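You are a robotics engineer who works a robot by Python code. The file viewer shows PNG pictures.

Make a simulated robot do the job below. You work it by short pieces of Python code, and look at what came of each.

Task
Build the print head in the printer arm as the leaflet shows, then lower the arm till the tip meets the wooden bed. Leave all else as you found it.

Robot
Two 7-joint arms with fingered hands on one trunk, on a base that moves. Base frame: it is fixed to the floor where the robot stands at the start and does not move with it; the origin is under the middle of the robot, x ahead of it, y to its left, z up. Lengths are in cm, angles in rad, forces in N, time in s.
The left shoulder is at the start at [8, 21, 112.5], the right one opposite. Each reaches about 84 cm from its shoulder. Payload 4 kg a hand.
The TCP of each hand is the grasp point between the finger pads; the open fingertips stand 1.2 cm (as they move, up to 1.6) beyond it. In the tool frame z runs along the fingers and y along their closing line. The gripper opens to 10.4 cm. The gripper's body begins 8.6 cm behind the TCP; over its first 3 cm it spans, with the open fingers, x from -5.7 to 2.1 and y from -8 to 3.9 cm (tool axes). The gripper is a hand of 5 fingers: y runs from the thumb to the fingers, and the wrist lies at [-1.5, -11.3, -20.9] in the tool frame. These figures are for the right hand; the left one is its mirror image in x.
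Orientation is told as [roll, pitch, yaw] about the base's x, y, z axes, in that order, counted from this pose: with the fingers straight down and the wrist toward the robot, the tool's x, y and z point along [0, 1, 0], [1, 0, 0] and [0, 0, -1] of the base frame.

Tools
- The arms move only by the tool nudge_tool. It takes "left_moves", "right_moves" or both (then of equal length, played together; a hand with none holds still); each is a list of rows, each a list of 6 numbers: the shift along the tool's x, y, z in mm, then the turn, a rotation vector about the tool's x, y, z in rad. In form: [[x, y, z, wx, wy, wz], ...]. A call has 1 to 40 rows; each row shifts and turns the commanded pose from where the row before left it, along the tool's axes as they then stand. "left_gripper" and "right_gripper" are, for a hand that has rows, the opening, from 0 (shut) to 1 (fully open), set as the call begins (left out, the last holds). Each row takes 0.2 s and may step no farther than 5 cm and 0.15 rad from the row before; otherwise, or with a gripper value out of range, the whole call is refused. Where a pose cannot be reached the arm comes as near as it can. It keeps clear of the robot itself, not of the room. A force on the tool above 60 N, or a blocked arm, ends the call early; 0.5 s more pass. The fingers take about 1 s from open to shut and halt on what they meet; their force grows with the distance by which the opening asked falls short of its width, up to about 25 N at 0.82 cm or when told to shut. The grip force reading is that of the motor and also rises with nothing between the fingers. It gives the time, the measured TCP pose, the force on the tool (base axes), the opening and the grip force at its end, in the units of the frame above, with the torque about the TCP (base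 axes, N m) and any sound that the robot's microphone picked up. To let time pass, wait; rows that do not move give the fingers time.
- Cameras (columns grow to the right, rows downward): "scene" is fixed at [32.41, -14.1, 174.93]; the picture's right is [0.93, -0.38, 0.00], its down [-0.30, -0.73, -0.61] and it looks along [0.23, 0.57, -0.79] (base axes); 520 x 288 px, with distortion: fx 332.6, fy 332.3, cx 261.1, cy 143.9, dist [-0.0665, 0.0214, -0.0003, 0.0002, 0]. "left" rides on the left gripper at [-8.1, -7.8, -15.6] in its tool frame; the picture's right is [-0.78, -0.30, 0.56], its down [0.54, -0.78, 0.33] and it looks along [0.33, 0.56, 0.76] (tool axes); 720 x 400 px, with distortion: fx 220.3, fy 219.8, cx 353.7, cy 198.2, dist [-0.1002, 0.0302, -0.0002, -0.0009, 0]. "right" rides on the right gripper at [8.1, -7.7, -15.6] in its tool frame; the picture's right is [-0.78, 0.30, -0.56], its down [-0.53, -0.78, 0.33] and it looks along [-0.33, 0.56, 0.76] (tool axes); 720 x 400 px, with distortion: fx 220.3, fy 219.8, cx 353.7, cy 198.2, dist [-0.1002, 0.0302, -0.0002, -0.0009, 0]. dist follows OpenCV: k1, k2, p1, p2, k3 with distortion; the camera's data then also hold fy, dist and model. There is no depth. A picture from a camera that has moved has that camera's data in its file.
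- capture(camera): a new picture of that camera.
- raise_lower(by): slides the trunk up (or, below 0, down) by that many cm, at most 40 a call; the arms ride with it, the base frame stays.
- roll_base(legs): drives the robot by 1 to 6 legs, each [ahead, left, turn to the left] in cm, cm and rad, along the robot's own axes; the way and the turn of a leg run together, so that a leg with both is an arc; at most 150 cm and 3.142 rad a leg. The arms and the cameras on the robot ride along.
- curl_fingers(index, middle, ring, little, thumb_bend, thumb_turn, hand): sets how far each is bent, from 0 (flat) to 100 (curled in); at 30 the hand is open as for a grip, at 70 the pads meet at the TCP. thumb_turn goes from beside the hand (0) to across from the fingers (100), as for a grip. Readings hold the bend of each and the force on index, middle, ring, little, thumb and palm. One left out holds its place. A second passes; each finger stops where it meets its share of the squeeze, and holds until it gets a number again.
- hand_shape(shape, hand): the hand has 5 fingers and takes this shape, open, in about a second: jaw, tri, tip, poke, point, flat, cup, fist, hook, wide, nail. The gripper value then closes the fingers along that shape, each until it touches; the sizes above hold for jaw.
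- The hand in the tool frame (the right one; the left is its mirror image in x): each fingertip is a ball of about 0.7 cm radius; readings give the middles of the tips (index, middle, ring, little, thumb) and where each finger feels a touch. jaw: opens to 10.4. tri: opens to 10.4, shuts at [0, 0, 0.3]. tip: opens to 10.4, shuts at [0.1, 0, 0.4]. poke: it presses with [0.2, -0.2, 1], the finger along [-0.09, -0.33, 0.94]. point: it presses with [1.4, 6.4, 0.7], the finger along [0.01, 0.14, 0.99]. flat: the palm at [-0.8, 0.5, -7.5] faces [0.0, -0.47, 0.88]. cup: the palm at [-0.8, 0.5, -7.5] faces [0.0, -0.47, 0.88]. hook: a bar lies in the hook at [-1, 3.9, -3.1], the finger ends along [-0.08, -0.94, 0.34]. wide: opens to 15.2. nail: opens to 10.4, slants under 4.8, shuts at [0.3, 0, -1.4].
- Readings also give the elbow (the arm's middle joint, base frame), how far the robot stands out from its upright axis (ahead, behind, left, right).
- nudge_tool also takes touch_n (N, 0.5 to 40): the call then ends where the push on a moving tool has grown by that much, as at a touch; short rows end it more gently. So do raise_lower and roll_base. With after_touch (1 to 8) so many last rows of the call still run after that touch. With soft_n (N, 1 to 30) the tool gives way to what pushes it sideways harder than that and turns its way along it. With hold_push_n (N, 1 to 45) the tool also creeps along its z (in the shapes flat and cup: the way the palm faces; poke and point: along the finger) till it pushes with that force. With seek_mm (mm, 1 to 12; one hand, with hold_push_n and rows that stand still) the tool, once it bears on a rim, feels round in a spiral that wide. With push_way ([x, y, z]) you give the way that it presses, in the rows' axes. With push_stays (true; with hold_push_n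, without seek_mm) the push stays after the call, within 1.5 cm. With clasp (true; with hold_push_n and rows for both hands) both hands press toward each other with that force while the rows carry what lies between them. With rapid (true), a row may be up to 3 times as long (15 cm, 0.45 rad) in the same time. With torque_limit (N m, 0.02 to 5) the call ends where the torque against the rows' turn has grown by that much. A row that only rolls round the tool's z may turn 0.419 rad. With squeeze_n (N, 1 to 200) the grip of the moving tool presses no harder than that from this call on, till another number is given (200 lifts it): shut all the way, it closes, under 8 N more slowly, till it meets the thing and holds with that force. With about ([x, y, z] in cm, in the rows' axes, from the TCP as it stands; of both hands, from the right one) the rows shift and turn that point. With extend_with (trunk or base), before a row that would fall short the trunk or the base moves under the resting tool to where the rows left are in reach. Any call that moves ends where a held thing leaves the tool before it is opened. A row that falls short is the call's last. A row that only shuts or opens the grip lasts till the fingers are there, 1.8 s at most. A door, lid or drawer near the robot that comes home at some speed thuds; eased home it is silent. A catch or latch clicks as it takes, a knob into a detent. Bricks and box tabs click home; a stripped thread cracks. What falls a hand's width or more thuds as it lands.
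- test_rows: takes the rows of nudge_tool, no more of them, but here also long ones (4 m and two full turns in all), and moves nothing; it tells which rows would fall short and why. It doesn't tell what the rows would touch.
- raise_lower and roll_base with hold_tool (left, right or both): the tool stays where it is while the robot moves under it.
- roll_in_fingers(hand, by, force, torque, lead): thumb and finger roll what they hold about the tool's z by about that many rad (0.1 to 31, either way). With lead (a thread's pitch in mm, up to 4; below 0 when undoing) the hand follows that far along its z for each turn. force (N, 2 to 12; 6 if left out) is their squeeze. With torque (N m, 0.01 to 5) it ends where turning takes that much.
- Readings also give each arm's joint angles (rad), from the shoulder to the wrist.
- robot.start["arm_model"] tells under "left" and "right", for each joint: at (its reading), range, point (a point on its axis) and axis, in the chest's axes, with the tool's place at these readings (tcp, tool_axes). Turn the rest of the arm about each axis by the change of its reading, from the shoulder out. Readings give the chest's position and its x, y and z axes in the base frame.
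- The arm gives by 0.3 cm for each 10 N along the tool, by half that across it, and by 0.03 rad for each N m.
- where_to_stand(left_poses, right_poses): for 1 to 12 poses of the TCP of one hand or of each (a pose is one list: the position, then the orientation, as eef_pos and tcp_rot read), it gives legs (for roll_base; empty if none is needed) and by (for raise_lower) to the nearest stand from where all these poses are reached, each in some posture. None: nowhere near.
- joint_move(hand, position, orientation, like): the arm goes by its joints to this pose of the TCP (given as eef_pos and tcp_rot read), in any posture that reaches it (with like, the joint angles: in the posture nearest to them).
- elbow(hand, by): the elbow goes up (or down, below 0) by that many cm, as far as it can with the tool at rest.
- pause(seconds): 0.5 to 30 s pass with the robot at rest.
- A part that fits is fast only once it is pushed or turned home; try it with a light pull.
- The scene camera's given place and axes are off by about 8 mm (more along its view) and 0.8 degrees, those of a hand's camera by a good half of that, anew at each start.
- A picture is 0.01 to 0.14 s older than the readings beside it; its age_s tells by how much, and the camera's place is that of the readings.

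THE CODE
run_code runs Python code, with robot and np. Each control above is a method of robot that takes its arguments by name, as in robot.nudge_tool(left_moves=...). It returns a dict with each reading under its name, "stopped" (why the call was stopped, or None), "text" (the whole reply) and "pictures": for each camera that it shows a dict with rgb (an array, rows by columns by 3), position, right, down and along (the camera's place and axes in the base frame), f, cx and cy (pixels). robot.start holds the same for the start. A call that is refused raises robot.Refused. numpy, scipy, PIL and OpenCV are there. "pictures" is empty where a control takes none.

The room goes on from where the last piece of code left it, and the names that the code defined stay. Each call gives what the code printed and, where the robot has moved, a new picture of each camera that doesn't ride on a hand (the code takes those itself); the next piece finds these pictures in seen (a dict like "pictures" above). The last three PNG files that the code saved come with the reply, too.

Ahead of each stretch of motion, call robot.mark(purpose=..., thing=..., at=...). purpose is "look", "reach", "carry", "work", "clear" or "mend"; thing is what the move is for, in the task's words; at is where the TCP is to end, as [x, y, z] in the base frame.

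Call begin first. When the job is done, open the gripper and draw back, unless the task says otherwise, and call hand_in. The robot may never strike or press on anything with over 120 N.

Request:
begin()

```text
The code runs in /workdir/runs/start0.
time_s: 0.0
left_eef_pos: [39.46, 38.88, 103.22]
left_tcp_rot: [-0.002, 0.001, 0.0]
left_force: [-0.1, 0.0, 0.2]
left_moment: [-0.01, 0.05, -0.01]
left_opening: 10.39
left_finger_force: 0.0
left_shape: jaw
left_bend: [30.0, 30.0, 30.0, 30.0, 30.0, 97.0]
left_finger forces: [0.0, 0.0, 0.1, 0.0, 0.0, 0.1]
left_fingertips: [[-0.6, 5.82, 0.27], [1.13, 5.84, 0.42], [2.82, 6.01, -0.04], [4.24, 5.72, -1.86], [-0.06, -5.9, 0.2]]
left_joint angles: [1.25, 1.107, -0.541, 1.962, 1.119, -2.012, 0.15]
left_elbow: [15.39, 45.97, 97.41]
right_eef_pos: [36.08, -1.74, 97.59]
right_tcp_rot: [-0.002, 0.0, 0.0]
right_force: [-0.4, 0.7, -0.5]
right_moment: [-0.01, 0.0, 0.01]
right_opening: 10.35
right_finger_force: 0.1
right_shape: jaw
right_bend: [30.0, 30.0, 30.0, 30.0, 30.0, 97.0]
right_finger forces: [0.0, 0.0, 0.0, 0.0, 0.0, 0.0]
right_fingertips: [[0.6, 5.88, 0.3], [-1.05, 5.97, 0.34], [-2.81, 5.89, 0.11], [-4.3, 5.67, -1.86], [0.01, -5.95, 0.22]]
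right_joint angles: [-1.344, 0.862, 0.592, 2.152, -1.031, -2.012, -0.079]
right_elbow: [11.94, 0.55, 91.75]
trunk travel left (down, up): [-50.0, 34.0]
robot x, y, heading: [0.05, -0.28, -0.002]
stands out: [47.1, 27.0, 53.0, 29.3]
chest position: [0.26, 0.22, 112.46]
chest axes: [[1.0, 0.0, -0.0017], [0.0, 1.0, -0.0017], [0.0017, 0.0017, 1.0]]
at 0 s; pictures: scene
```

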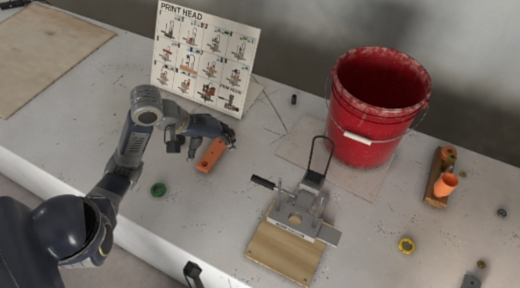

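```python
from PIL import Image
import json
print(robot.start.keys())
print(robot.start['text'])
P={}
for c in ['scene','left','right']:
    r=robot.capture(camera=c)
    P[c]=r['pictures'][c]
    print(c,{k:v for k,v in P[c].items() if k!='rgb'})
    im=Image.fromarray(P[c]['rgb'])
    s=3 if c=='scene' else 2
    im.resize((im.width*s,im.height*s),Image.LANCZOS).save(f'{c}0.png')
print(robot.start['arm_model'])
```

```text
dict_keys(['stopped', 'text', 'time_s', 'left_eef_pos', 'left_tcp_rot', 'left_force', 'left_moment', 'left_opening', 'left_finger_force', 'left_shape', 'left_bend', 'left_finger forces', 'left_fingertips', 'left_joint angles', 'left_elbow', 'right_eef_pos', 'right_tcp_rot', 'right_force', 'right_moment', 'right_opening', 'right_finger_force', 'right_shape', 'right_bend', 'right_finger forces', 'right_fingertips', 'right_joint angles', 'right_elbow', 'trunk travel left (down, up)', 'robot x, y, heading', 'stands out', 'chest position', 'chest axes', 'pictures', 'arm_model'])
time_s: 0.0
left_eef_pos: [39.46, 38.88, 103.22]
left_tcp_rot: [-0.002, 0.001, 0.0]
left_force: [-0.1, 0.0, 0.2]
left_moment: [-0.01, 0.05, -0.01]
left_opening: 10.39
left_finger_force: 0.0
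left_shape: jaw
left_bend: [30.0, 30.0, 30.0, 30.0, 30.0, 97.0]
left_finger forces: [0.0, 0.0, 0.1, 0.0, 0.0, 0.1]
left_fingertips: [[-0.6, 5.82, 0.27], [1.13, 5.84, 0.42], [2.82, 6.01, -0.04], [4.24, 5.72, -1.86], [-0.06, -5.9, 0.2]]
left_joint angles: [1.25, 1.107, -0.541, 1.962, 1.119, -2.012, 0.15]
left_elbow: [15.39, 45.97, 97.41]
right_eef_pos: [36.08, -1.74, 97.59]
right_tcp_rot: [-0.002, 0.0, 0.0]
right_force: [-0.4, 0.7, -0.5]
right_moment: [-0.01, 0.0, 0.01]
right_opening: 10.35
right_finger_force: 0.1
right_shape: jaw
right_bend: [30.0, 30.0, 30.0, 30.0, 30.0, 97.0]
right_finger forces: [0.0, 0.0, 0.0, 0.0, 0.0, 0.0]
right_fingertips: [[0.6, 5.88, 0.3], [-1.05, 5.97, 0.34], [-2.81, 5.89, 0.11], [-4.3, 5.67, -1.86], [0.01, -5.95, 0.22]]
right_joint angles: [-1.344, 0.862, 0.592, 2.152, -1.031, -2.012, -0.079]
right_elbow: [11.94, 0.55, 91.75]
trunk travel left (down, up): [-50.0, 34.0]
robot x, y, heading: [0.05, -0.28, -0.002]
stands out: [47.1, 27.0, 53.0, 29.3]
chest position: [0.26, 0.22, 112.46]
chest axes: [[1.0, 0.0, -0.0017], [0.0, 1.0, -0.0017], [0.0017, 0.0017, 1.0]]
scene {'position': array([ 32.41, -14.1 , 174.93]), 'right': array([ 0.927, -0.375,  0.   ]), 'down': array([-0.2971, -0.7344, -0.6103]), 'along': array([ 0.2289,  0.5657, -0.7922]), 'f': 332.6, 'cx': 261.1, 'cy': 143.9, 'fy': 332.3, 'dist': array([-0.0665,  0.0214, -0.0003,  0.0002,  0.    ]), 'model': 'radial', 'age_s': 0.045}
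left {'position': array([ 31.76,  30.71, 118.65]), 'right': array([-0.2966, -0.7766, -0.5558]), 'down': array([-0.777 ,  0.5347, -0.3322]), 'along': array([ 0.5552,  0.3333, -0.7621]), 'f': 220.3, 'cx': 353.7, 'cy': 198.2, 'fy': 219.8, 'dist': array([-0.1002,  0.0302, -0.0002, -0.0009,  0.    ]), 'model': 'radial', 'age_s': 0.044}
right {'position': array([ 28.36,   6.52, 113.2 ]), 'right': array([ 0.2955, -0.7755,  0.5579]), 'down': array([-0.7769, -0.5349, -0.3321]), 'along': array([ 0.556 , -0.3353, -0.7606]), 'f': 220.3, 'cx': 353.7, 'cy': 198.2, 'fy': 219.8, 'dist': array([-0.1002,  0.0302, -0.0002, -0.0009,  0.    ]), 'model': 'radial', 'age_s': 0.035}
{'left': {'at': [1.24966, 1.10654, -0.5407, 1.96123, 1.11858, -2.01219, 0.15062], 'range': [[-1.8675, 1.8675], [-1.15192, 2.16421], [-2.56563, 2.56563], [0.03491, 2.56563], [-2.86234, 2.86234], [-2.00713, 2.00713], [-3.00197, 3.00197]], 'point': [[7.8, 20.8, 7.06], [7.81, 20.81, 0.06], [10.36, 28.45, -3.95], [15.09, 45.88, -14.85], [18.47, 42.84, -6.17], [27.74, 40.03, 11.78], [31.97, 40.04, 6.2]], 'axis': [[-0.0017, -0.0017, 1.0], [0.9489, -0.3157, 0.0011], [-0.283, -0.8492, 0.4459], [0.7415, -0.4886, -0.4598], [-0.4548, 0.1378, -0.8799], [-0.1197, -0.9885, -0.0929], [-0.6036, -0.0019, 0.7973]], 'slides': [False, False, False, False, False, False, False], 'tcp': [39.14, 38.57, -9.12], 'tool_axes': [[0.0001, 1.0, 0.0024], [1.0, -0.0001, 0.0023], [0.0023, 0.0024, -1.0]]}, 'right': {'at': [-1.34408, 0.86184, 0.59219, 2.15199, -1.03166, -2.01167, -0.07837], 'range': [[-1.8675, 1.8675], [-1.15192, 2.16421], [-2.56563, 2.56563], [0.03491, 2.56563], [-2.86234, 2.86234], [-2.00713, 2.00713], [-3.00197, 3.00197]], 'point': [[7.8, -21.2, 6.99], [7.81, -21.19, -0.01], [9.36, -14.52, -5.86], [11.63, 0.23, -20.76], [15.04, -2.14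, -11.88], [24.45, -3.62, 6.17], [28.67, -3.61, 0.59]], 'axis': [[0.0017, 0.0017, -1.0], [0.9744, -0.2247, 0.0013], [0.1717, 0.7408, -0.6494], [0.7275, -0.5398, -0.4235], [0.461, -0.0725, 0.8844], [-0.0626, -0.9968, -0.0491], [0.6039, 0.0013, -0.7971]], 'slides': [False, False, False, False, False, False, False], 'tcp': [35.85, -2.09, -14.72], 'tool_axes': [[0.0003, 1.0, 0.0019], [1.0, -0.0003, 0.0026], [0.0026, 0.0019, -1.0]]}}
at 0 s; pictures: scene0.png, left0.png, right0.png
```

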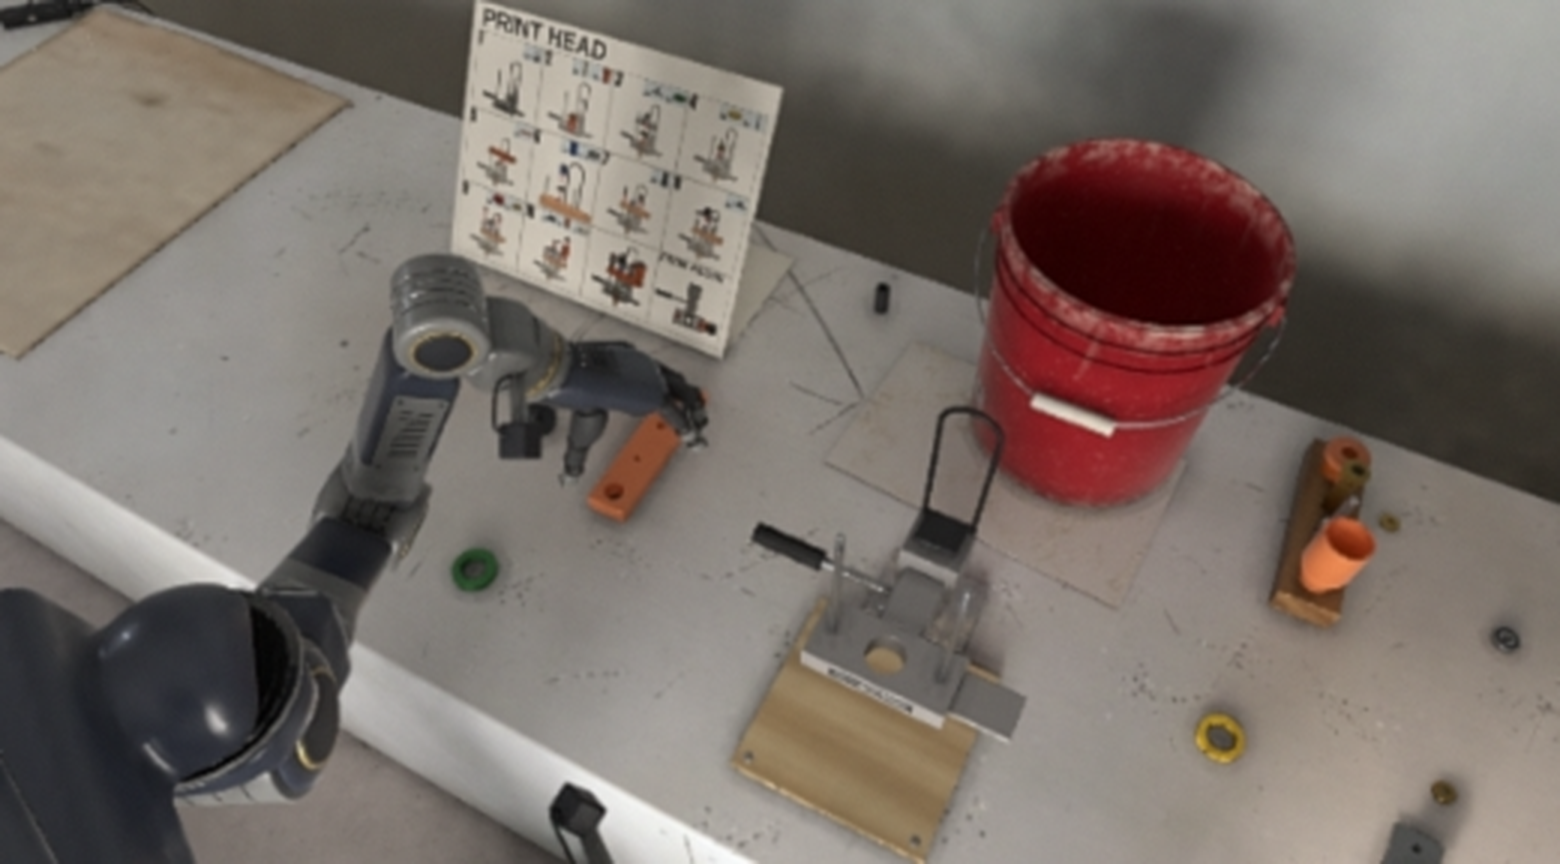

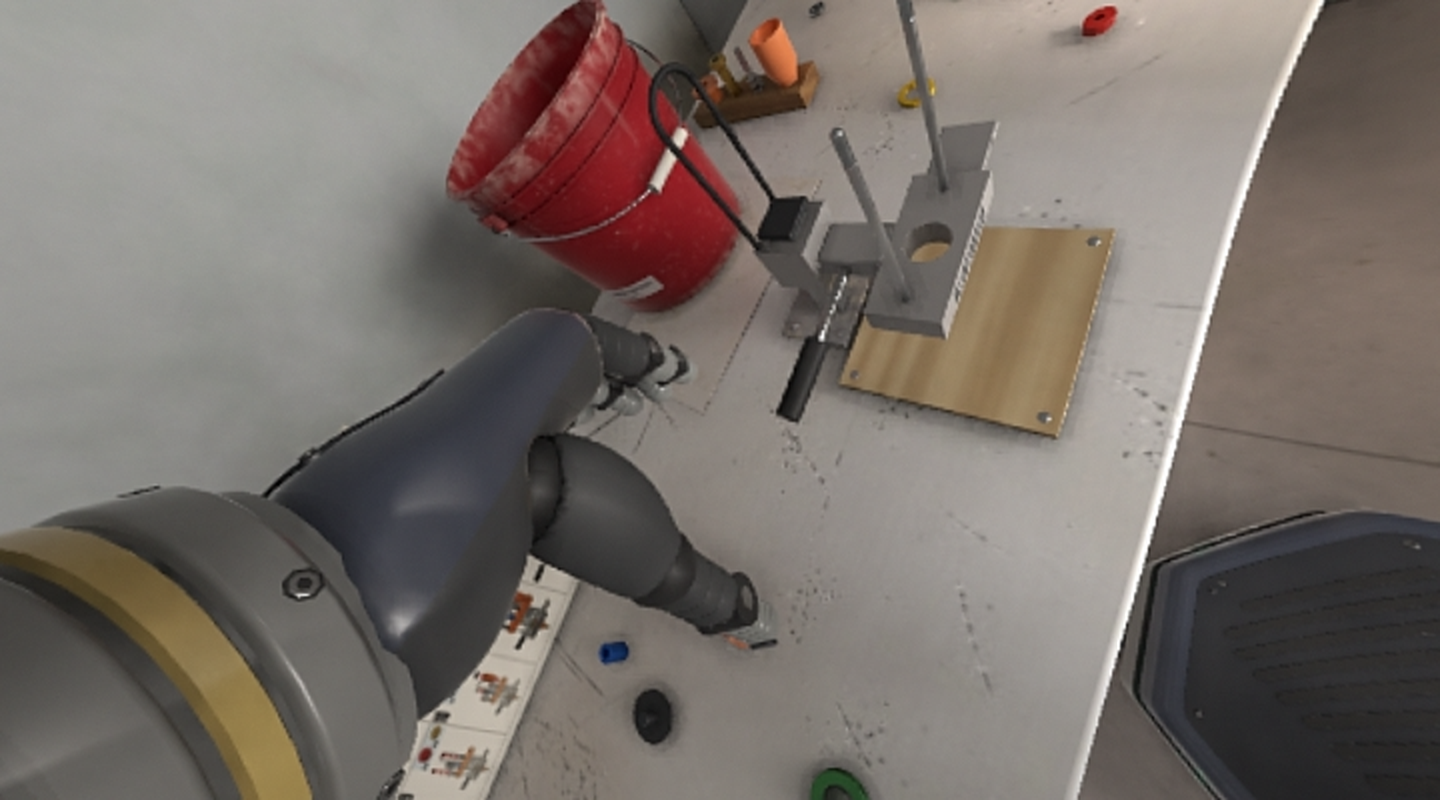

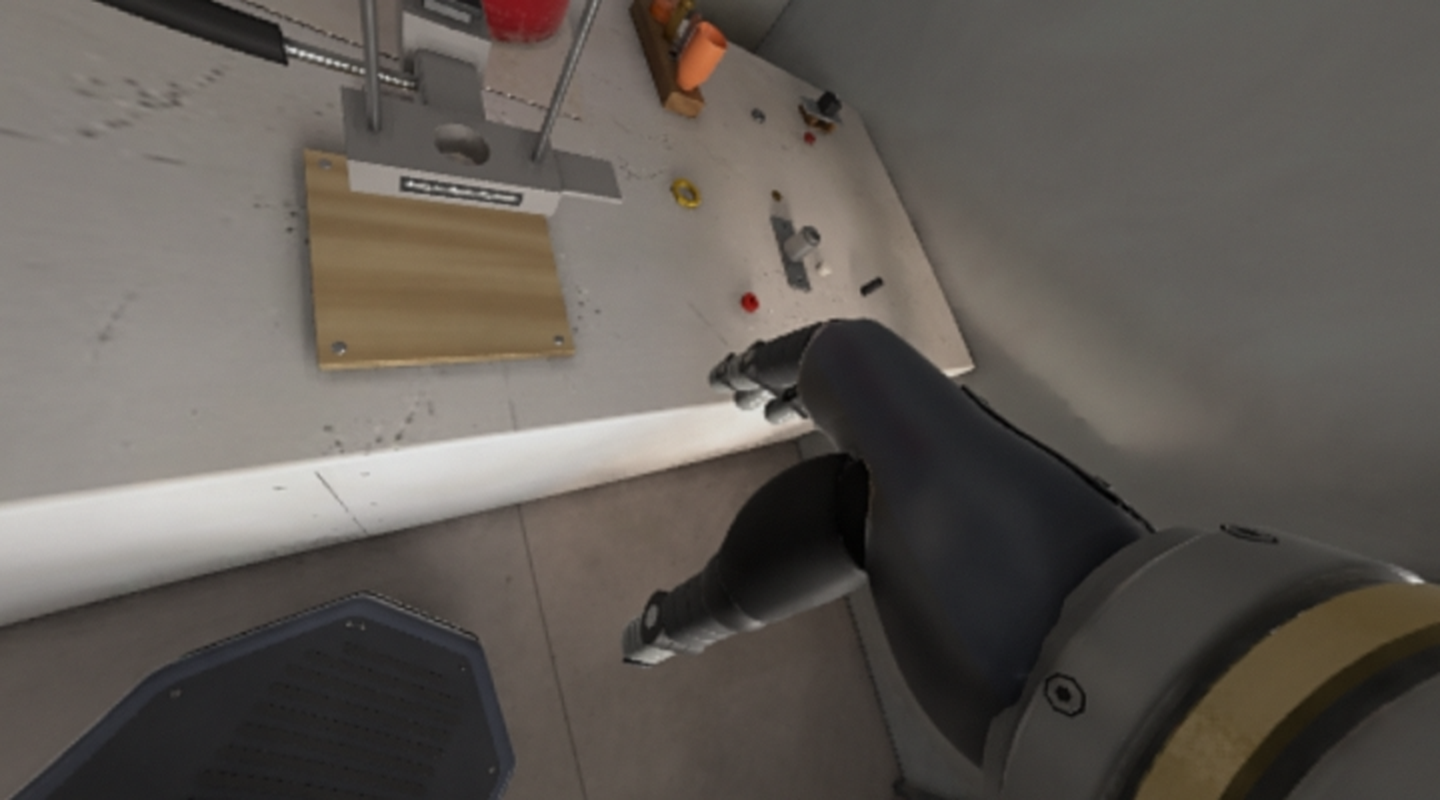

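```python
import cv2
from scipy.spatial.transform import Rotation as Rot
np.set_printoptions(precision=2,suppress=True,linewidth=150)
def K(p): return np.array([[p['f'],0,p['cx']],[0,p.get('fy',p['f']),p['cy']],[0,0,1.]])
def Rc(p):
    M=np.array([p['right'],p['down'],p['along']],float); u,s,vt=np.linalg.svd(M); return u@vt
def ray(p,uv):
    n=cv2.undistortPointsIter(np.array([[uv]],float),K(p),np.array(p['dist'],float),None,None,(cv2.TERM_CRITERIA_COUNT|cv2.TERM_CRITERIA_EPS,100,1e-9))[0,0]
    d=Rc(p).T@np.array([n[0],n[1],1.]); return np.array(p['position'],float),d/np.linalg.norm(d)
def onz(p,uv,z):
    o,d=ray(p,uv); return o+d*(z-o[2])/d[2]
def proj(p,X):
    X=np.atleast_2d(np.array(X,float)); Y=(X-np.array(p['position']))@Rc(p).T
    uv,_=cv2.projectPoints(Y,np.zeros(3),np.zeros(3),K(p),np.array(p['dist'],float)); return uv[:,0].squeeze()
def tri(obs):
    A=np.zeros((3,3));b=np.zeros(3);rs=[]
    for p,uv in obs:
        o,d=ray(p,uv);M=np.eye(3)-np.outer(d,d);A+=M;b+=M@o;rs.append((o,M))
    X=np.linalg.solve(A,b); return X,np.array([np.linalg.norm(M@(X-o)) for o,M in rs])
def crop(p,box,s,name,grid=0,gamma=1):
    a=p['rgb'] if isinstance(p,dict) else p
    if gamma!=1: a=(255*(a/255.)**gamma).astype(np.uint8)
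    im=Image.fromarray(a).crop(box); im=im.resize((int(im.width*s),int(im.height*s)),Image.BICUBIC)
    if grid:
        from PIL import ImageDraw
        d=ImageDraw.Draw(im)
        for x in range((box[0]//grid+1)*grid,box[2],grid):
            X=(x-box[0]+.5)*s; d.line([X,0,X,8],fill=(0,255,255)); d.text((X+2,8),str(x),fill=(0,255,255))
        for y in range((box[1]//grid+1)*grid,box[3],grid):
            Y=(y-box[1]+.5)*s; d.line([0,Y,8,Y],fill=(0,255,255)); d.text((10,Y-5),str(y),fill=(0,255,255))
    im.save(name); return im
def U(x,y,s): return ((x+.5)/s-.5,(y+.5)/s-.5)
S,L,R=P['scene'],P['left'],P['right']
pts={'bed screw FL':[(S,U(748,757,3)),(L,U(1044,417,2)),(R,U(339,348,2))],
'bed screw FR':[(S,U(915,839,3)),(L,U(1094,241,2)),(R,U(559,341,2))],
'bed screw BL':[(L,U(854,374,2)),(R,U(325,164,2))],
'yellow':[(S,U(1221,738,3)),(L,U(915,93,2)),(R,U(686,193,2))],
'hole':[(S,U(885,656,3)),(L,U(930,242,2)),(R,U(462,144,2))],
'rodL base':[(S,U(838,630,3)),(L,U(906,297,2)),(R,U(375,128,2))],
'rodR base':[(S,U(943,680,3)),(L,U(944,188,2)),(R,U(538,158,2))],
'rodL top':[(S,U(840,537,3)),(L,U(837,131,2))],
'handle end':[(S,U(757,533,3)),(L,U(788,416,2))],
'handle start':[(S,U(825,561,3)),(L,U(814,341,2)),(R,U(285,46,2))],
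'green':[(S,U(475,568,3)),(L,U(838,792,2))],
'red':[(L,U(1099,20,2)),(R,U(750,301,2))],
'cup top':[(S,U(1350,540,3)),(L,U(767,30,2)),(R,U(710,35,2))],
}
for k,v in pts.items(): print(k,*tri(v))
crop(S,(140,0,270,125),10,'a.png')
```

```text
bed screw FL [42.09 20.76 72.02] [0.5  0.31 0.68]
bed screw FR [54.57  6.57 71.73] [0.61 0.38 0.76]
bed screw BL [56.27 33.02 71.78] [0.44 0.44]
yellow [90.69  3.7  70.38] [0.27 0.28 0.4 ]
hole [57.01 21.12 84.12] [0.42 0.36 0.52]
rodL base [53.81 25.62 83.69] [0.57 0.48 0.79]
rodR base [61.36 16.81 83.77] [0.33 0.31 0.41]
rodL top [ 53.42  25.36 102.43] [0.18 0.18]
handle end [50.85 39.58 83.23] [0.28 0.28]
handle start [56.46 34.32 81.97] [0.36 0.44 0.63]
green [21.29 51.75 75.37] [0.49 0.49]
red [ 78.94 -13.08  71.16] [0.35 0.35]
cup top [110.77  14.57  82.57] [0.3  0.55 0.63]
at 0 s; pictures: a.png
```

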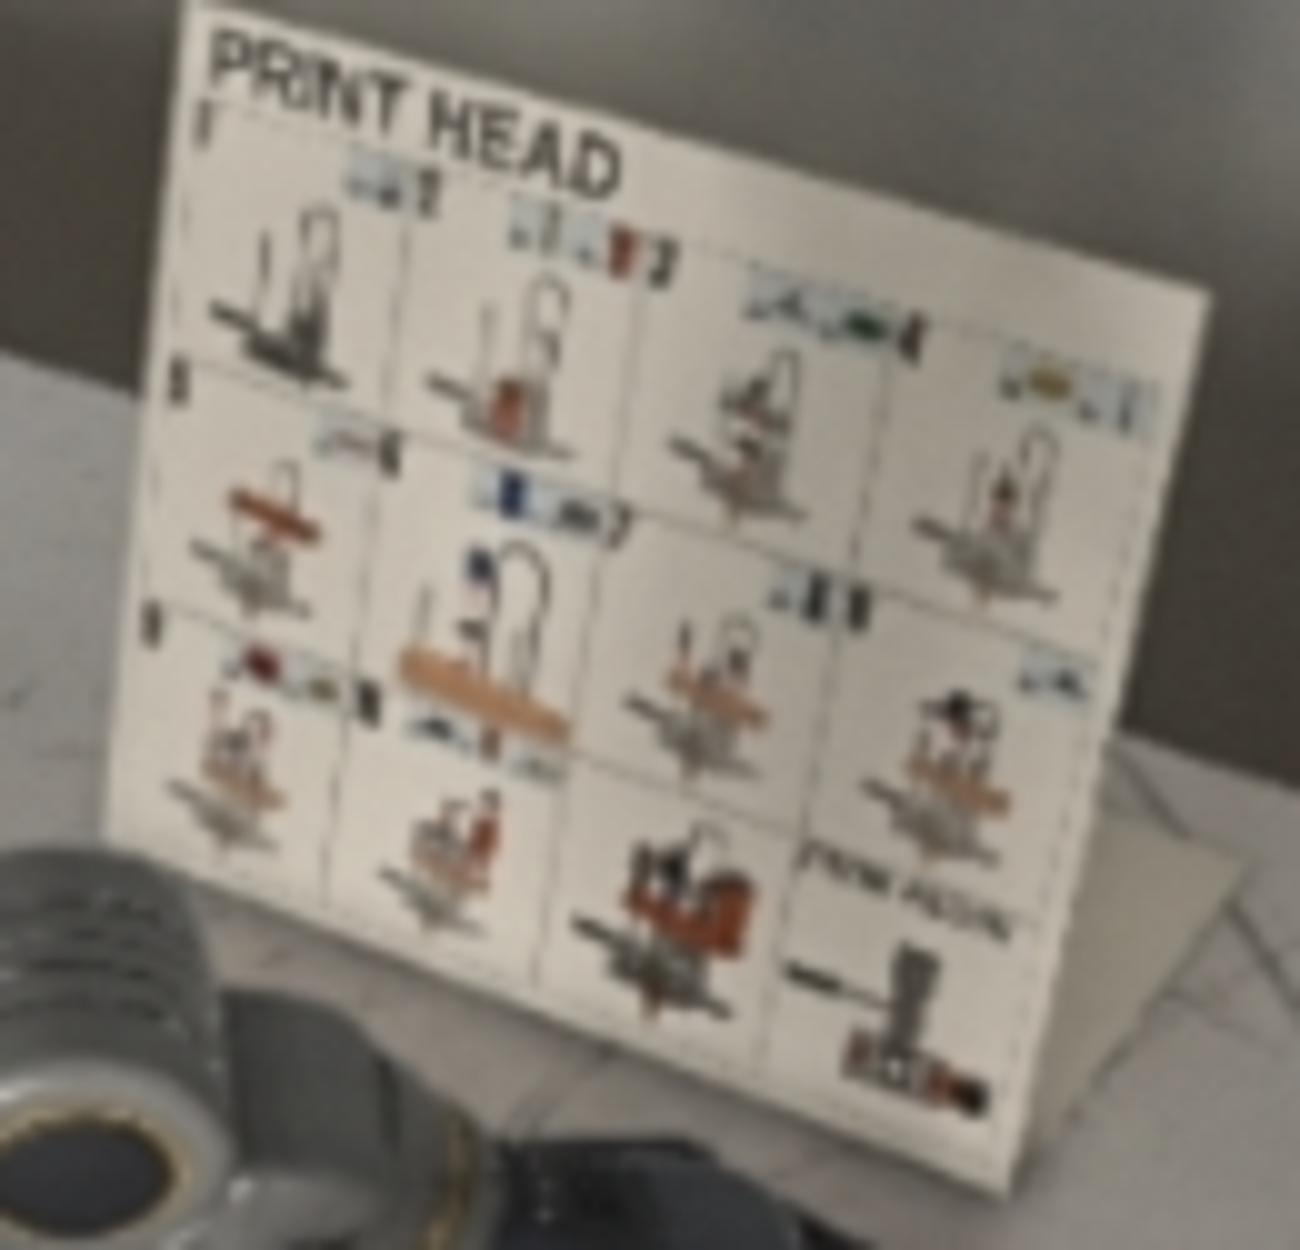

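```python
from PIL import ImageDraw
def topview(p,z,xr,yr,ppc,name=None,grid=10):
    xs=np.arange(xr[1],xr[0],-1/ppc); ys=np.arange(yr[1],yr[0],-1/ppc)
    Y,X=np.meshgrid(ys,xs); pts=np.stack([X.ravel(),Y.ravel(),np.full(X.size,z)],1)
    Yc=(pts-np.array(p['position']))@Rc(p).T
    ok=(Yc[:,2]>1)&(np.hypot(Yc[:,0],Yc[:,1])<2.3*Yc[:,2])
    x=Yc[:,0]/np.maximum(Yc[:,2],1e-3);y=Yc[:,1]/np.maximum(Yc[:,2],1e-3);k1,k2,p1,p2,k3=p['dist'];r2=x*x+y*y;c=1+k1*r2+k2*r2*r2
    u=(x*c+2*p1*x*y+p2*(r2+2*x*x))*p['f']+p['cx'];v=(y*c+p1*(r2+2*y*y)+2*p2*x*y)*p['fy']+p['cy'];u[~ok]=-9
    im=Image.fromarray(cv2.remap(p['rgb'],u.reshape(X.shape).astype('f4'),v.reshape(X.shape).astype('f4'),cv2.INTER_CUBIC))
    d=ImageDraw.Draw(im)
    if grid:
      for gx in np.arange(np.ceil(xr[0]/grid)*grid,xr[1],grid):
        for gy in np.arange(np.ceil(yr[0]/grid)*grid,yr[1],grid):
            a,b=(yr[1]-gy)*ppc,(xr[1]-gx)*ppc; d.line([a-3,b,a+3,b],fill=(0,255,255));d.line([a,b-3,a,b+3],fill=(0,255,255))
        d.text((2,(xr[1]-gx)*ppc-5),f'x{gx:g}',fill=(0,255,255))
      for gy in np.arange(np.ceil(yr[0]/grid)*grid,yr[1],grid): d.text(((yr[1]-gy)*ppc-8,2),f'y{gy:g}',fill=(0,255,255))
    if name: im.save(name)
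    return im
topview(S,70.5,(-10,150),(-70,130),6,'a.png');topview(R,70.5,(-10,150),(-70,130),6,'b.png');topview(L,70.5,(-10,150),(-70,130),6,'c.png')
for n,uv in dict(BL=U(450,252,3),BR=U(722,358,3)).items(): print(n,onz(S,uv,70.5))
for uv in [U(0,440,3),U(740,860,3)]: print(onz(S,uv,70.5))
for uv in [U(0,503,2),U(730,400,2),U(972,367,2)]: print(onz(R,uv,70.5))
```

```text
BL [ 27.76 112.79  70.5 ]
BR [59.44 76.03 70.5 ]
[-36.87  99.31  70.5 ]
[38.17 11.97 70.5 ]
[25.18 26.33 70.5 ]
[ 61.21 -15.44  70.5 ]
[115.31 -78.84  70.5 ]
at 0 s; pictures: a.png, b.png, c.png
```

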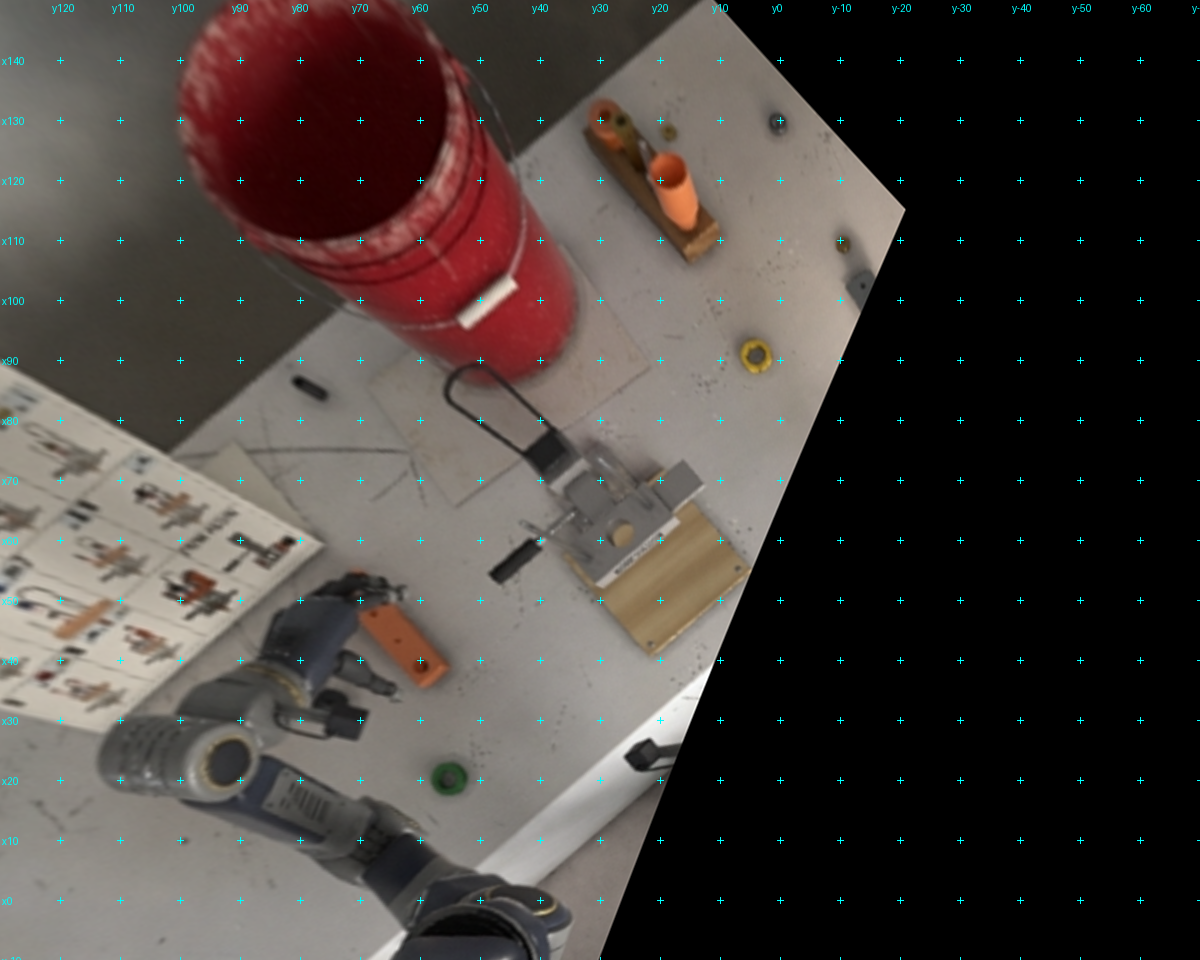

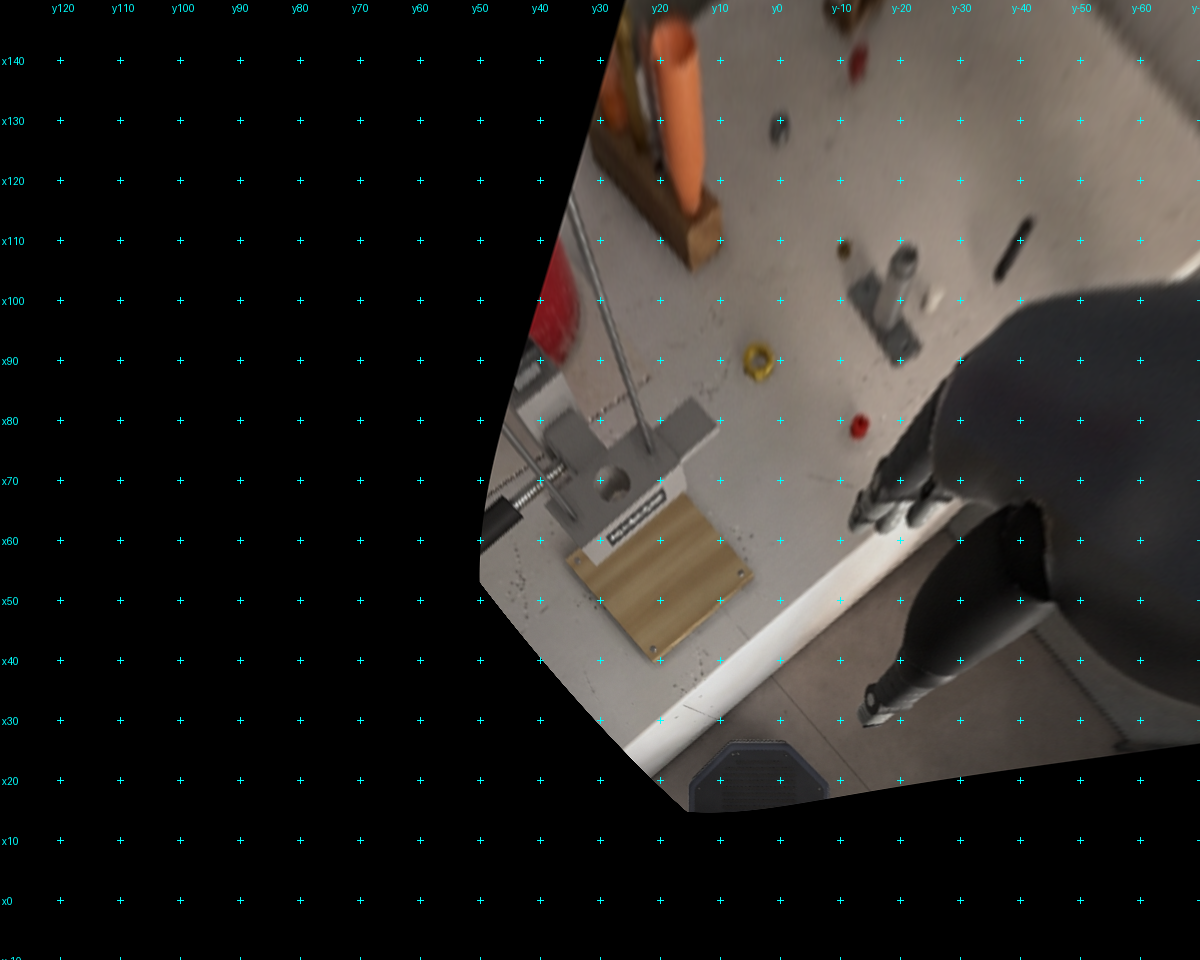

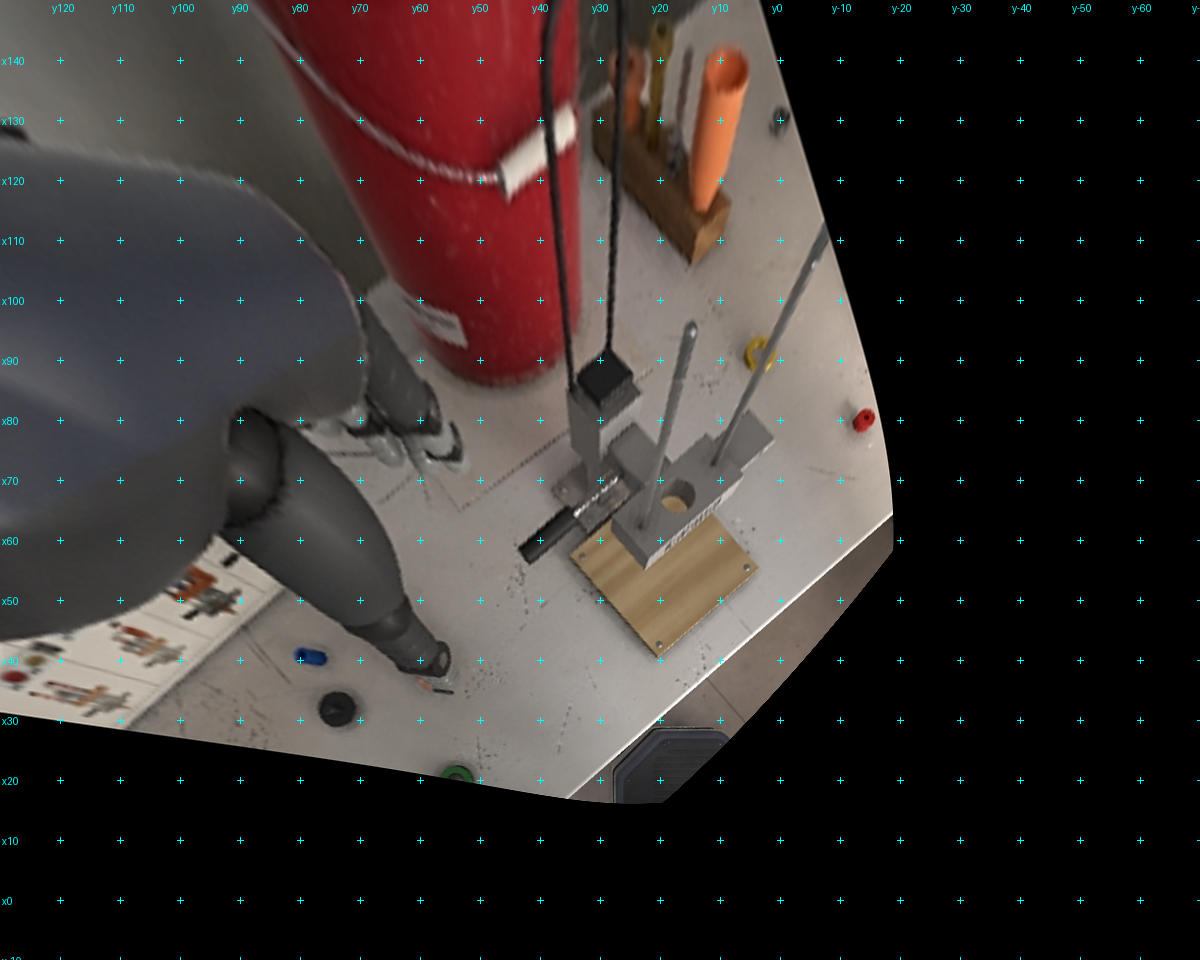

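```python
TH=0.710
RT=Rot.from_euler('z',TH).as_matrix()
def B(u,v=None,z=None):
    a=np.array(u,float) if v is None else np.array([u,v,z],float); return a@RT.T
def T(X): return np.array(X,float)@RT
R0=np.array([[0,1,0],[1,0,0],[0,0,-1.]]).T
def rpy2R(r): return Rot.from_euler('xyz',r).as_matrix()@R0
def R2rpy(M): return Rot.from_matrix(M@R0.T).as_euler('xyz')
def RTt(roll=0,pitch=0,yaw=0): return RT@rpy2R([roll,pitch,yaw])
def onv(p,uv,v):
    o,d=ray(p,uv);o=T(o);d=T(d);return o+d*(v-o[1])/d[1]
def onu(p,uv,u):
    o,d=ray(p,uv);o=T(o);d=T(d);return o+d*(u-o[0])/d[0]
print('leaflet',T([27.76,112.79,70.5]),T([59.44,76.03,70.5]),onv(S,U(783,87,3),18.9),onv(S,U(477,0,3),67.4))
for k,v in pts.items(): print(k,T(tri(v)[0]))
for n,uv in dict(spacer=U(881,310,3),green=U(475,568,3),bar0=U(605,512,3),bear=U(1505,640,3),brass1=U(1389,523,3),brass2=U(1443,793,3),backedge=U(900,272,3),back2=U(1500,478,3),rackfront=U(1303,617,3)).items(): print(n,T(onz(S,uv,70.5)))
for n,uv in dict(sp=U(864,292,2),red2=U(809,139,2),stand=U(820,125,2),corner=U(972,367,2),cornerb=U(860,113,2)).items(): print(n,T(onz(R,uv,70.5)))
for hand in ['left','right']:
  for uu in [80,90,100,113]:
    for pitch in [0,-0.5,-0.9]:
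        r=robot.where_to_stand(**{hand+'_poses':[list(B(uu,3,73))+list(R2rpy(RTt(0,pitch,0)))]})
        print(hand,uu,pitch,{k:v for k,v in r.items() if k in('legs','by')} if r else None)
print(r)
```

```text
leaflet [94.57 67.44 70.5 ] [94.64 18.91 70.5 ] [113.32  18.9  102.95] [113.31  67.4  102.8 ]
bed screw FL [ 45.45 -11.69  72.02]
bed screw FR [ 45.67 -30.59  71.73]
bed screw BL [ 64.2  -11.64  71.78]
yellow [ 71.19 -56.31  70.38]
hole [ 57.   -21.14  84.12]
rodL base [ 57.51 -15.65  83.69]
rodR base [ 57.49 -27.25  83.77]
rodL top [ 57.04 -15.59 102.43]
handle end [64.36 -3.13 83.23]
handle start [ 65.19 -10.77  81.97]
green [49.88 25.37 75.37]
red [ 51.34 -61.37  71.16]
cup top [ 93.5  -61.15  82.57]
spacer [113.5   2.9  70.5]
green [51.49 28.73 70.5 ]
bar0 [65.5  19.22 70.5 ]
bear [ 98.29 -84.    70.5 ]
brass1 [109.05 -69.32  70.5 ]
brass2 [ 75.99 -79.12  70.5 ]
backedge [122.2   3.6  70.5]
back2 [123.29 -81.96  70.5 ]
rackfront [ 90.5  -61.68  70.5 ]
sp [ 55.16 -95.94  70.5 ]
red2 [  96.85 -100.42   70.5 ]
stand [ 104.49 -109.01   70.5 ]
corner [  36.06 -134.95   70.5 ]
cornerb [ 120.58 -138.11   70.5 ]
left 80 0 {'legs': [[7.5, 0.0, 0.0]], 'by': 0.0}
left 80 -0.5 {'legs': [], 'by': -10.0}
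left 80 -0.9 {'legs': [], 'by': -10.0}
left 90 0 {'legs': [[7.5, 0.0, 0.0], [0.0, 0.0, -0.262]], 'by': -20.0}
left 90 -0.5 {'legs': [[7.5, 0.0, 0.0]], 'by': -10.0}
left 90 -0.9 {'legs': [], 'by': -30.0}
left 100 0 {'legs': None, 'by': None}
left 100 -0.5 {'legs': [[7.5, 0.0, 0.0], [0.0, 0.0, -0.262]], 'by': -20.0}
left 100 -0.9 {'legs': [[7.5, 0.0, 0.0], [0.0, 0.0, -0.262]], 'by': -30.0}
left 113 0 {'legs': None, 'by': None}
left 113 -0.5 {'legs': None, 'by': None}
left 113 -0.9 {'legs': None, 'by': None}
right 80 0 {'legs': [[0.0, 7.5, 0.0], [0.0, 0.0, 1.571]], 'by': 0.0}
right 80 -0.5 {'legs': [[0.0, 7.5, 0.0], [0.0, 0.0, 1.047]], 'by': -10.0}
right 80 -0.9 {'legs': [[0.0, 7.5, 0.0], [0.0, 0.0, 1.047]], 'by': -10.0}
right 90 0 {'legs': [[0.0, 7.5, 0.0], [0.0, 0.0, 1.571]], 'by': -20.0}
right 90 -0.5 {'legs': [[0.0, 7.5, 0.0], [0.0, 0.0, 1.571]], 'by': -10.0}
right 90 -0.9 {'legs': [[0.0, 7.5, 0.0], [0.0, 0.0, 1.571]], 'by': -10.0}
right 100 0 {'legs': None, 'by': None}
right 100 -0.5 {'legs': [[0.0, 7.5, 0.0], [0.0, 0.0, 1.571]], 'by': -20.0}
right 100 -0.9 {'legs': [[0.0, 7.5, 0.0], [0.0, 0.0, 1.571]], 'by': -30.0}
right 113 0 {'legs': None, 'by': None}
right 113 -0.5 {'legs': None, 'by': None}
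right 113 -0.9 {'legs': None, 'by': None}
{'stopped': None, 'text': 'legs: None\nby: None', 'legs': None, 'by': None, 'pictures': {}}
at 0 s; pictures: scene
```

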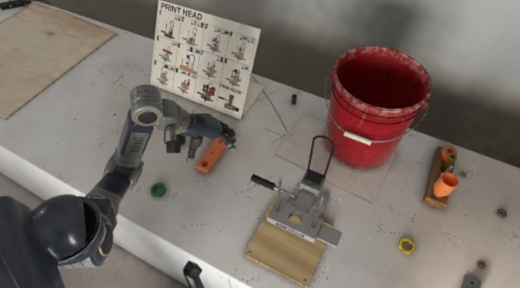

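```python
def standT(r,base):
    if r['legs'] is None: return None
    x,y,h=base
    for a,l,t in r['legs']:
        x+=a*np.cos(h)-l*np.sin(h);y+=a*np.sin(h)+l*np.cos(h);h+=t
    return np.round(T([x,y,0])[:2],1),round(h-TH,2),r['by']
for v in [3,-62]:
 for hand in ['left','right']:
  for uu in [96,100,103,106,109,112]:
    for pitch in [-0.65]:
        r=robot.where_to_stand(**{hand+'_poses':[list(B(uu,v,76))+list(R2rpy(RTt(0,pitch,0)))]})
        print(v,hand,uu,pitch,standT(r,robot.start['robot x, y, heading']))
crop(R,(300,0,480,170),7,'a.png');crop(L,(330,0,430,80),12,'b.png');crop(S,(400,130,520,288),8,'c.png')
```

```text
3 left 96 -0.65 (array([ 5.5, -5.1]), -0.97, -20.0)
3 left 100 -0.65 (array([ 5.5, -5.1]), -0.97, -20.0)
3 left 103 -0.65 (array([ 5.5, -5.1]), -0.97, -20.0)
3 left 106 -0.65 None
3 left 109 -0.65 None
3 left 112 -0.65 None
3 right 96 -0.65 (array([4.8, 5.4]), 0.86, -20.0)
3 right 100 -0.65 (array([4.8, 5.4]), 0.86, -20.0)
3 right 103 -0.65 None
3 right 106 -0.65 None
3 right 109 -0.65 None
3 right 112 -0.65 None
-62 left 96 -0.65 (array([  4.5, -63.7]), -0.97, -20.0)
-62 left 100 -0.65 (array([  4.5, -63.7]), -0.97, -20.0)
-62 left 103 -0.65 (array([  4.5, -63.7]), -0.97, -20.0)
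-62 left 106 -0.65 None
-62 left 109 -0.65 None
-62 left 112 -0.65 None
-62 right 96 -0.65 (array([  3.7, -53.1]), 0.86, -20.0)
-62 right 100 -0.65 None
-62 right 103 -0.65 None
-62 right 106 -0.65 None
-62 right 109 -0.65 None
-62 right 112 -0.65 None
at 0 s; pictures: scene, a.png, b.png, c.png
```

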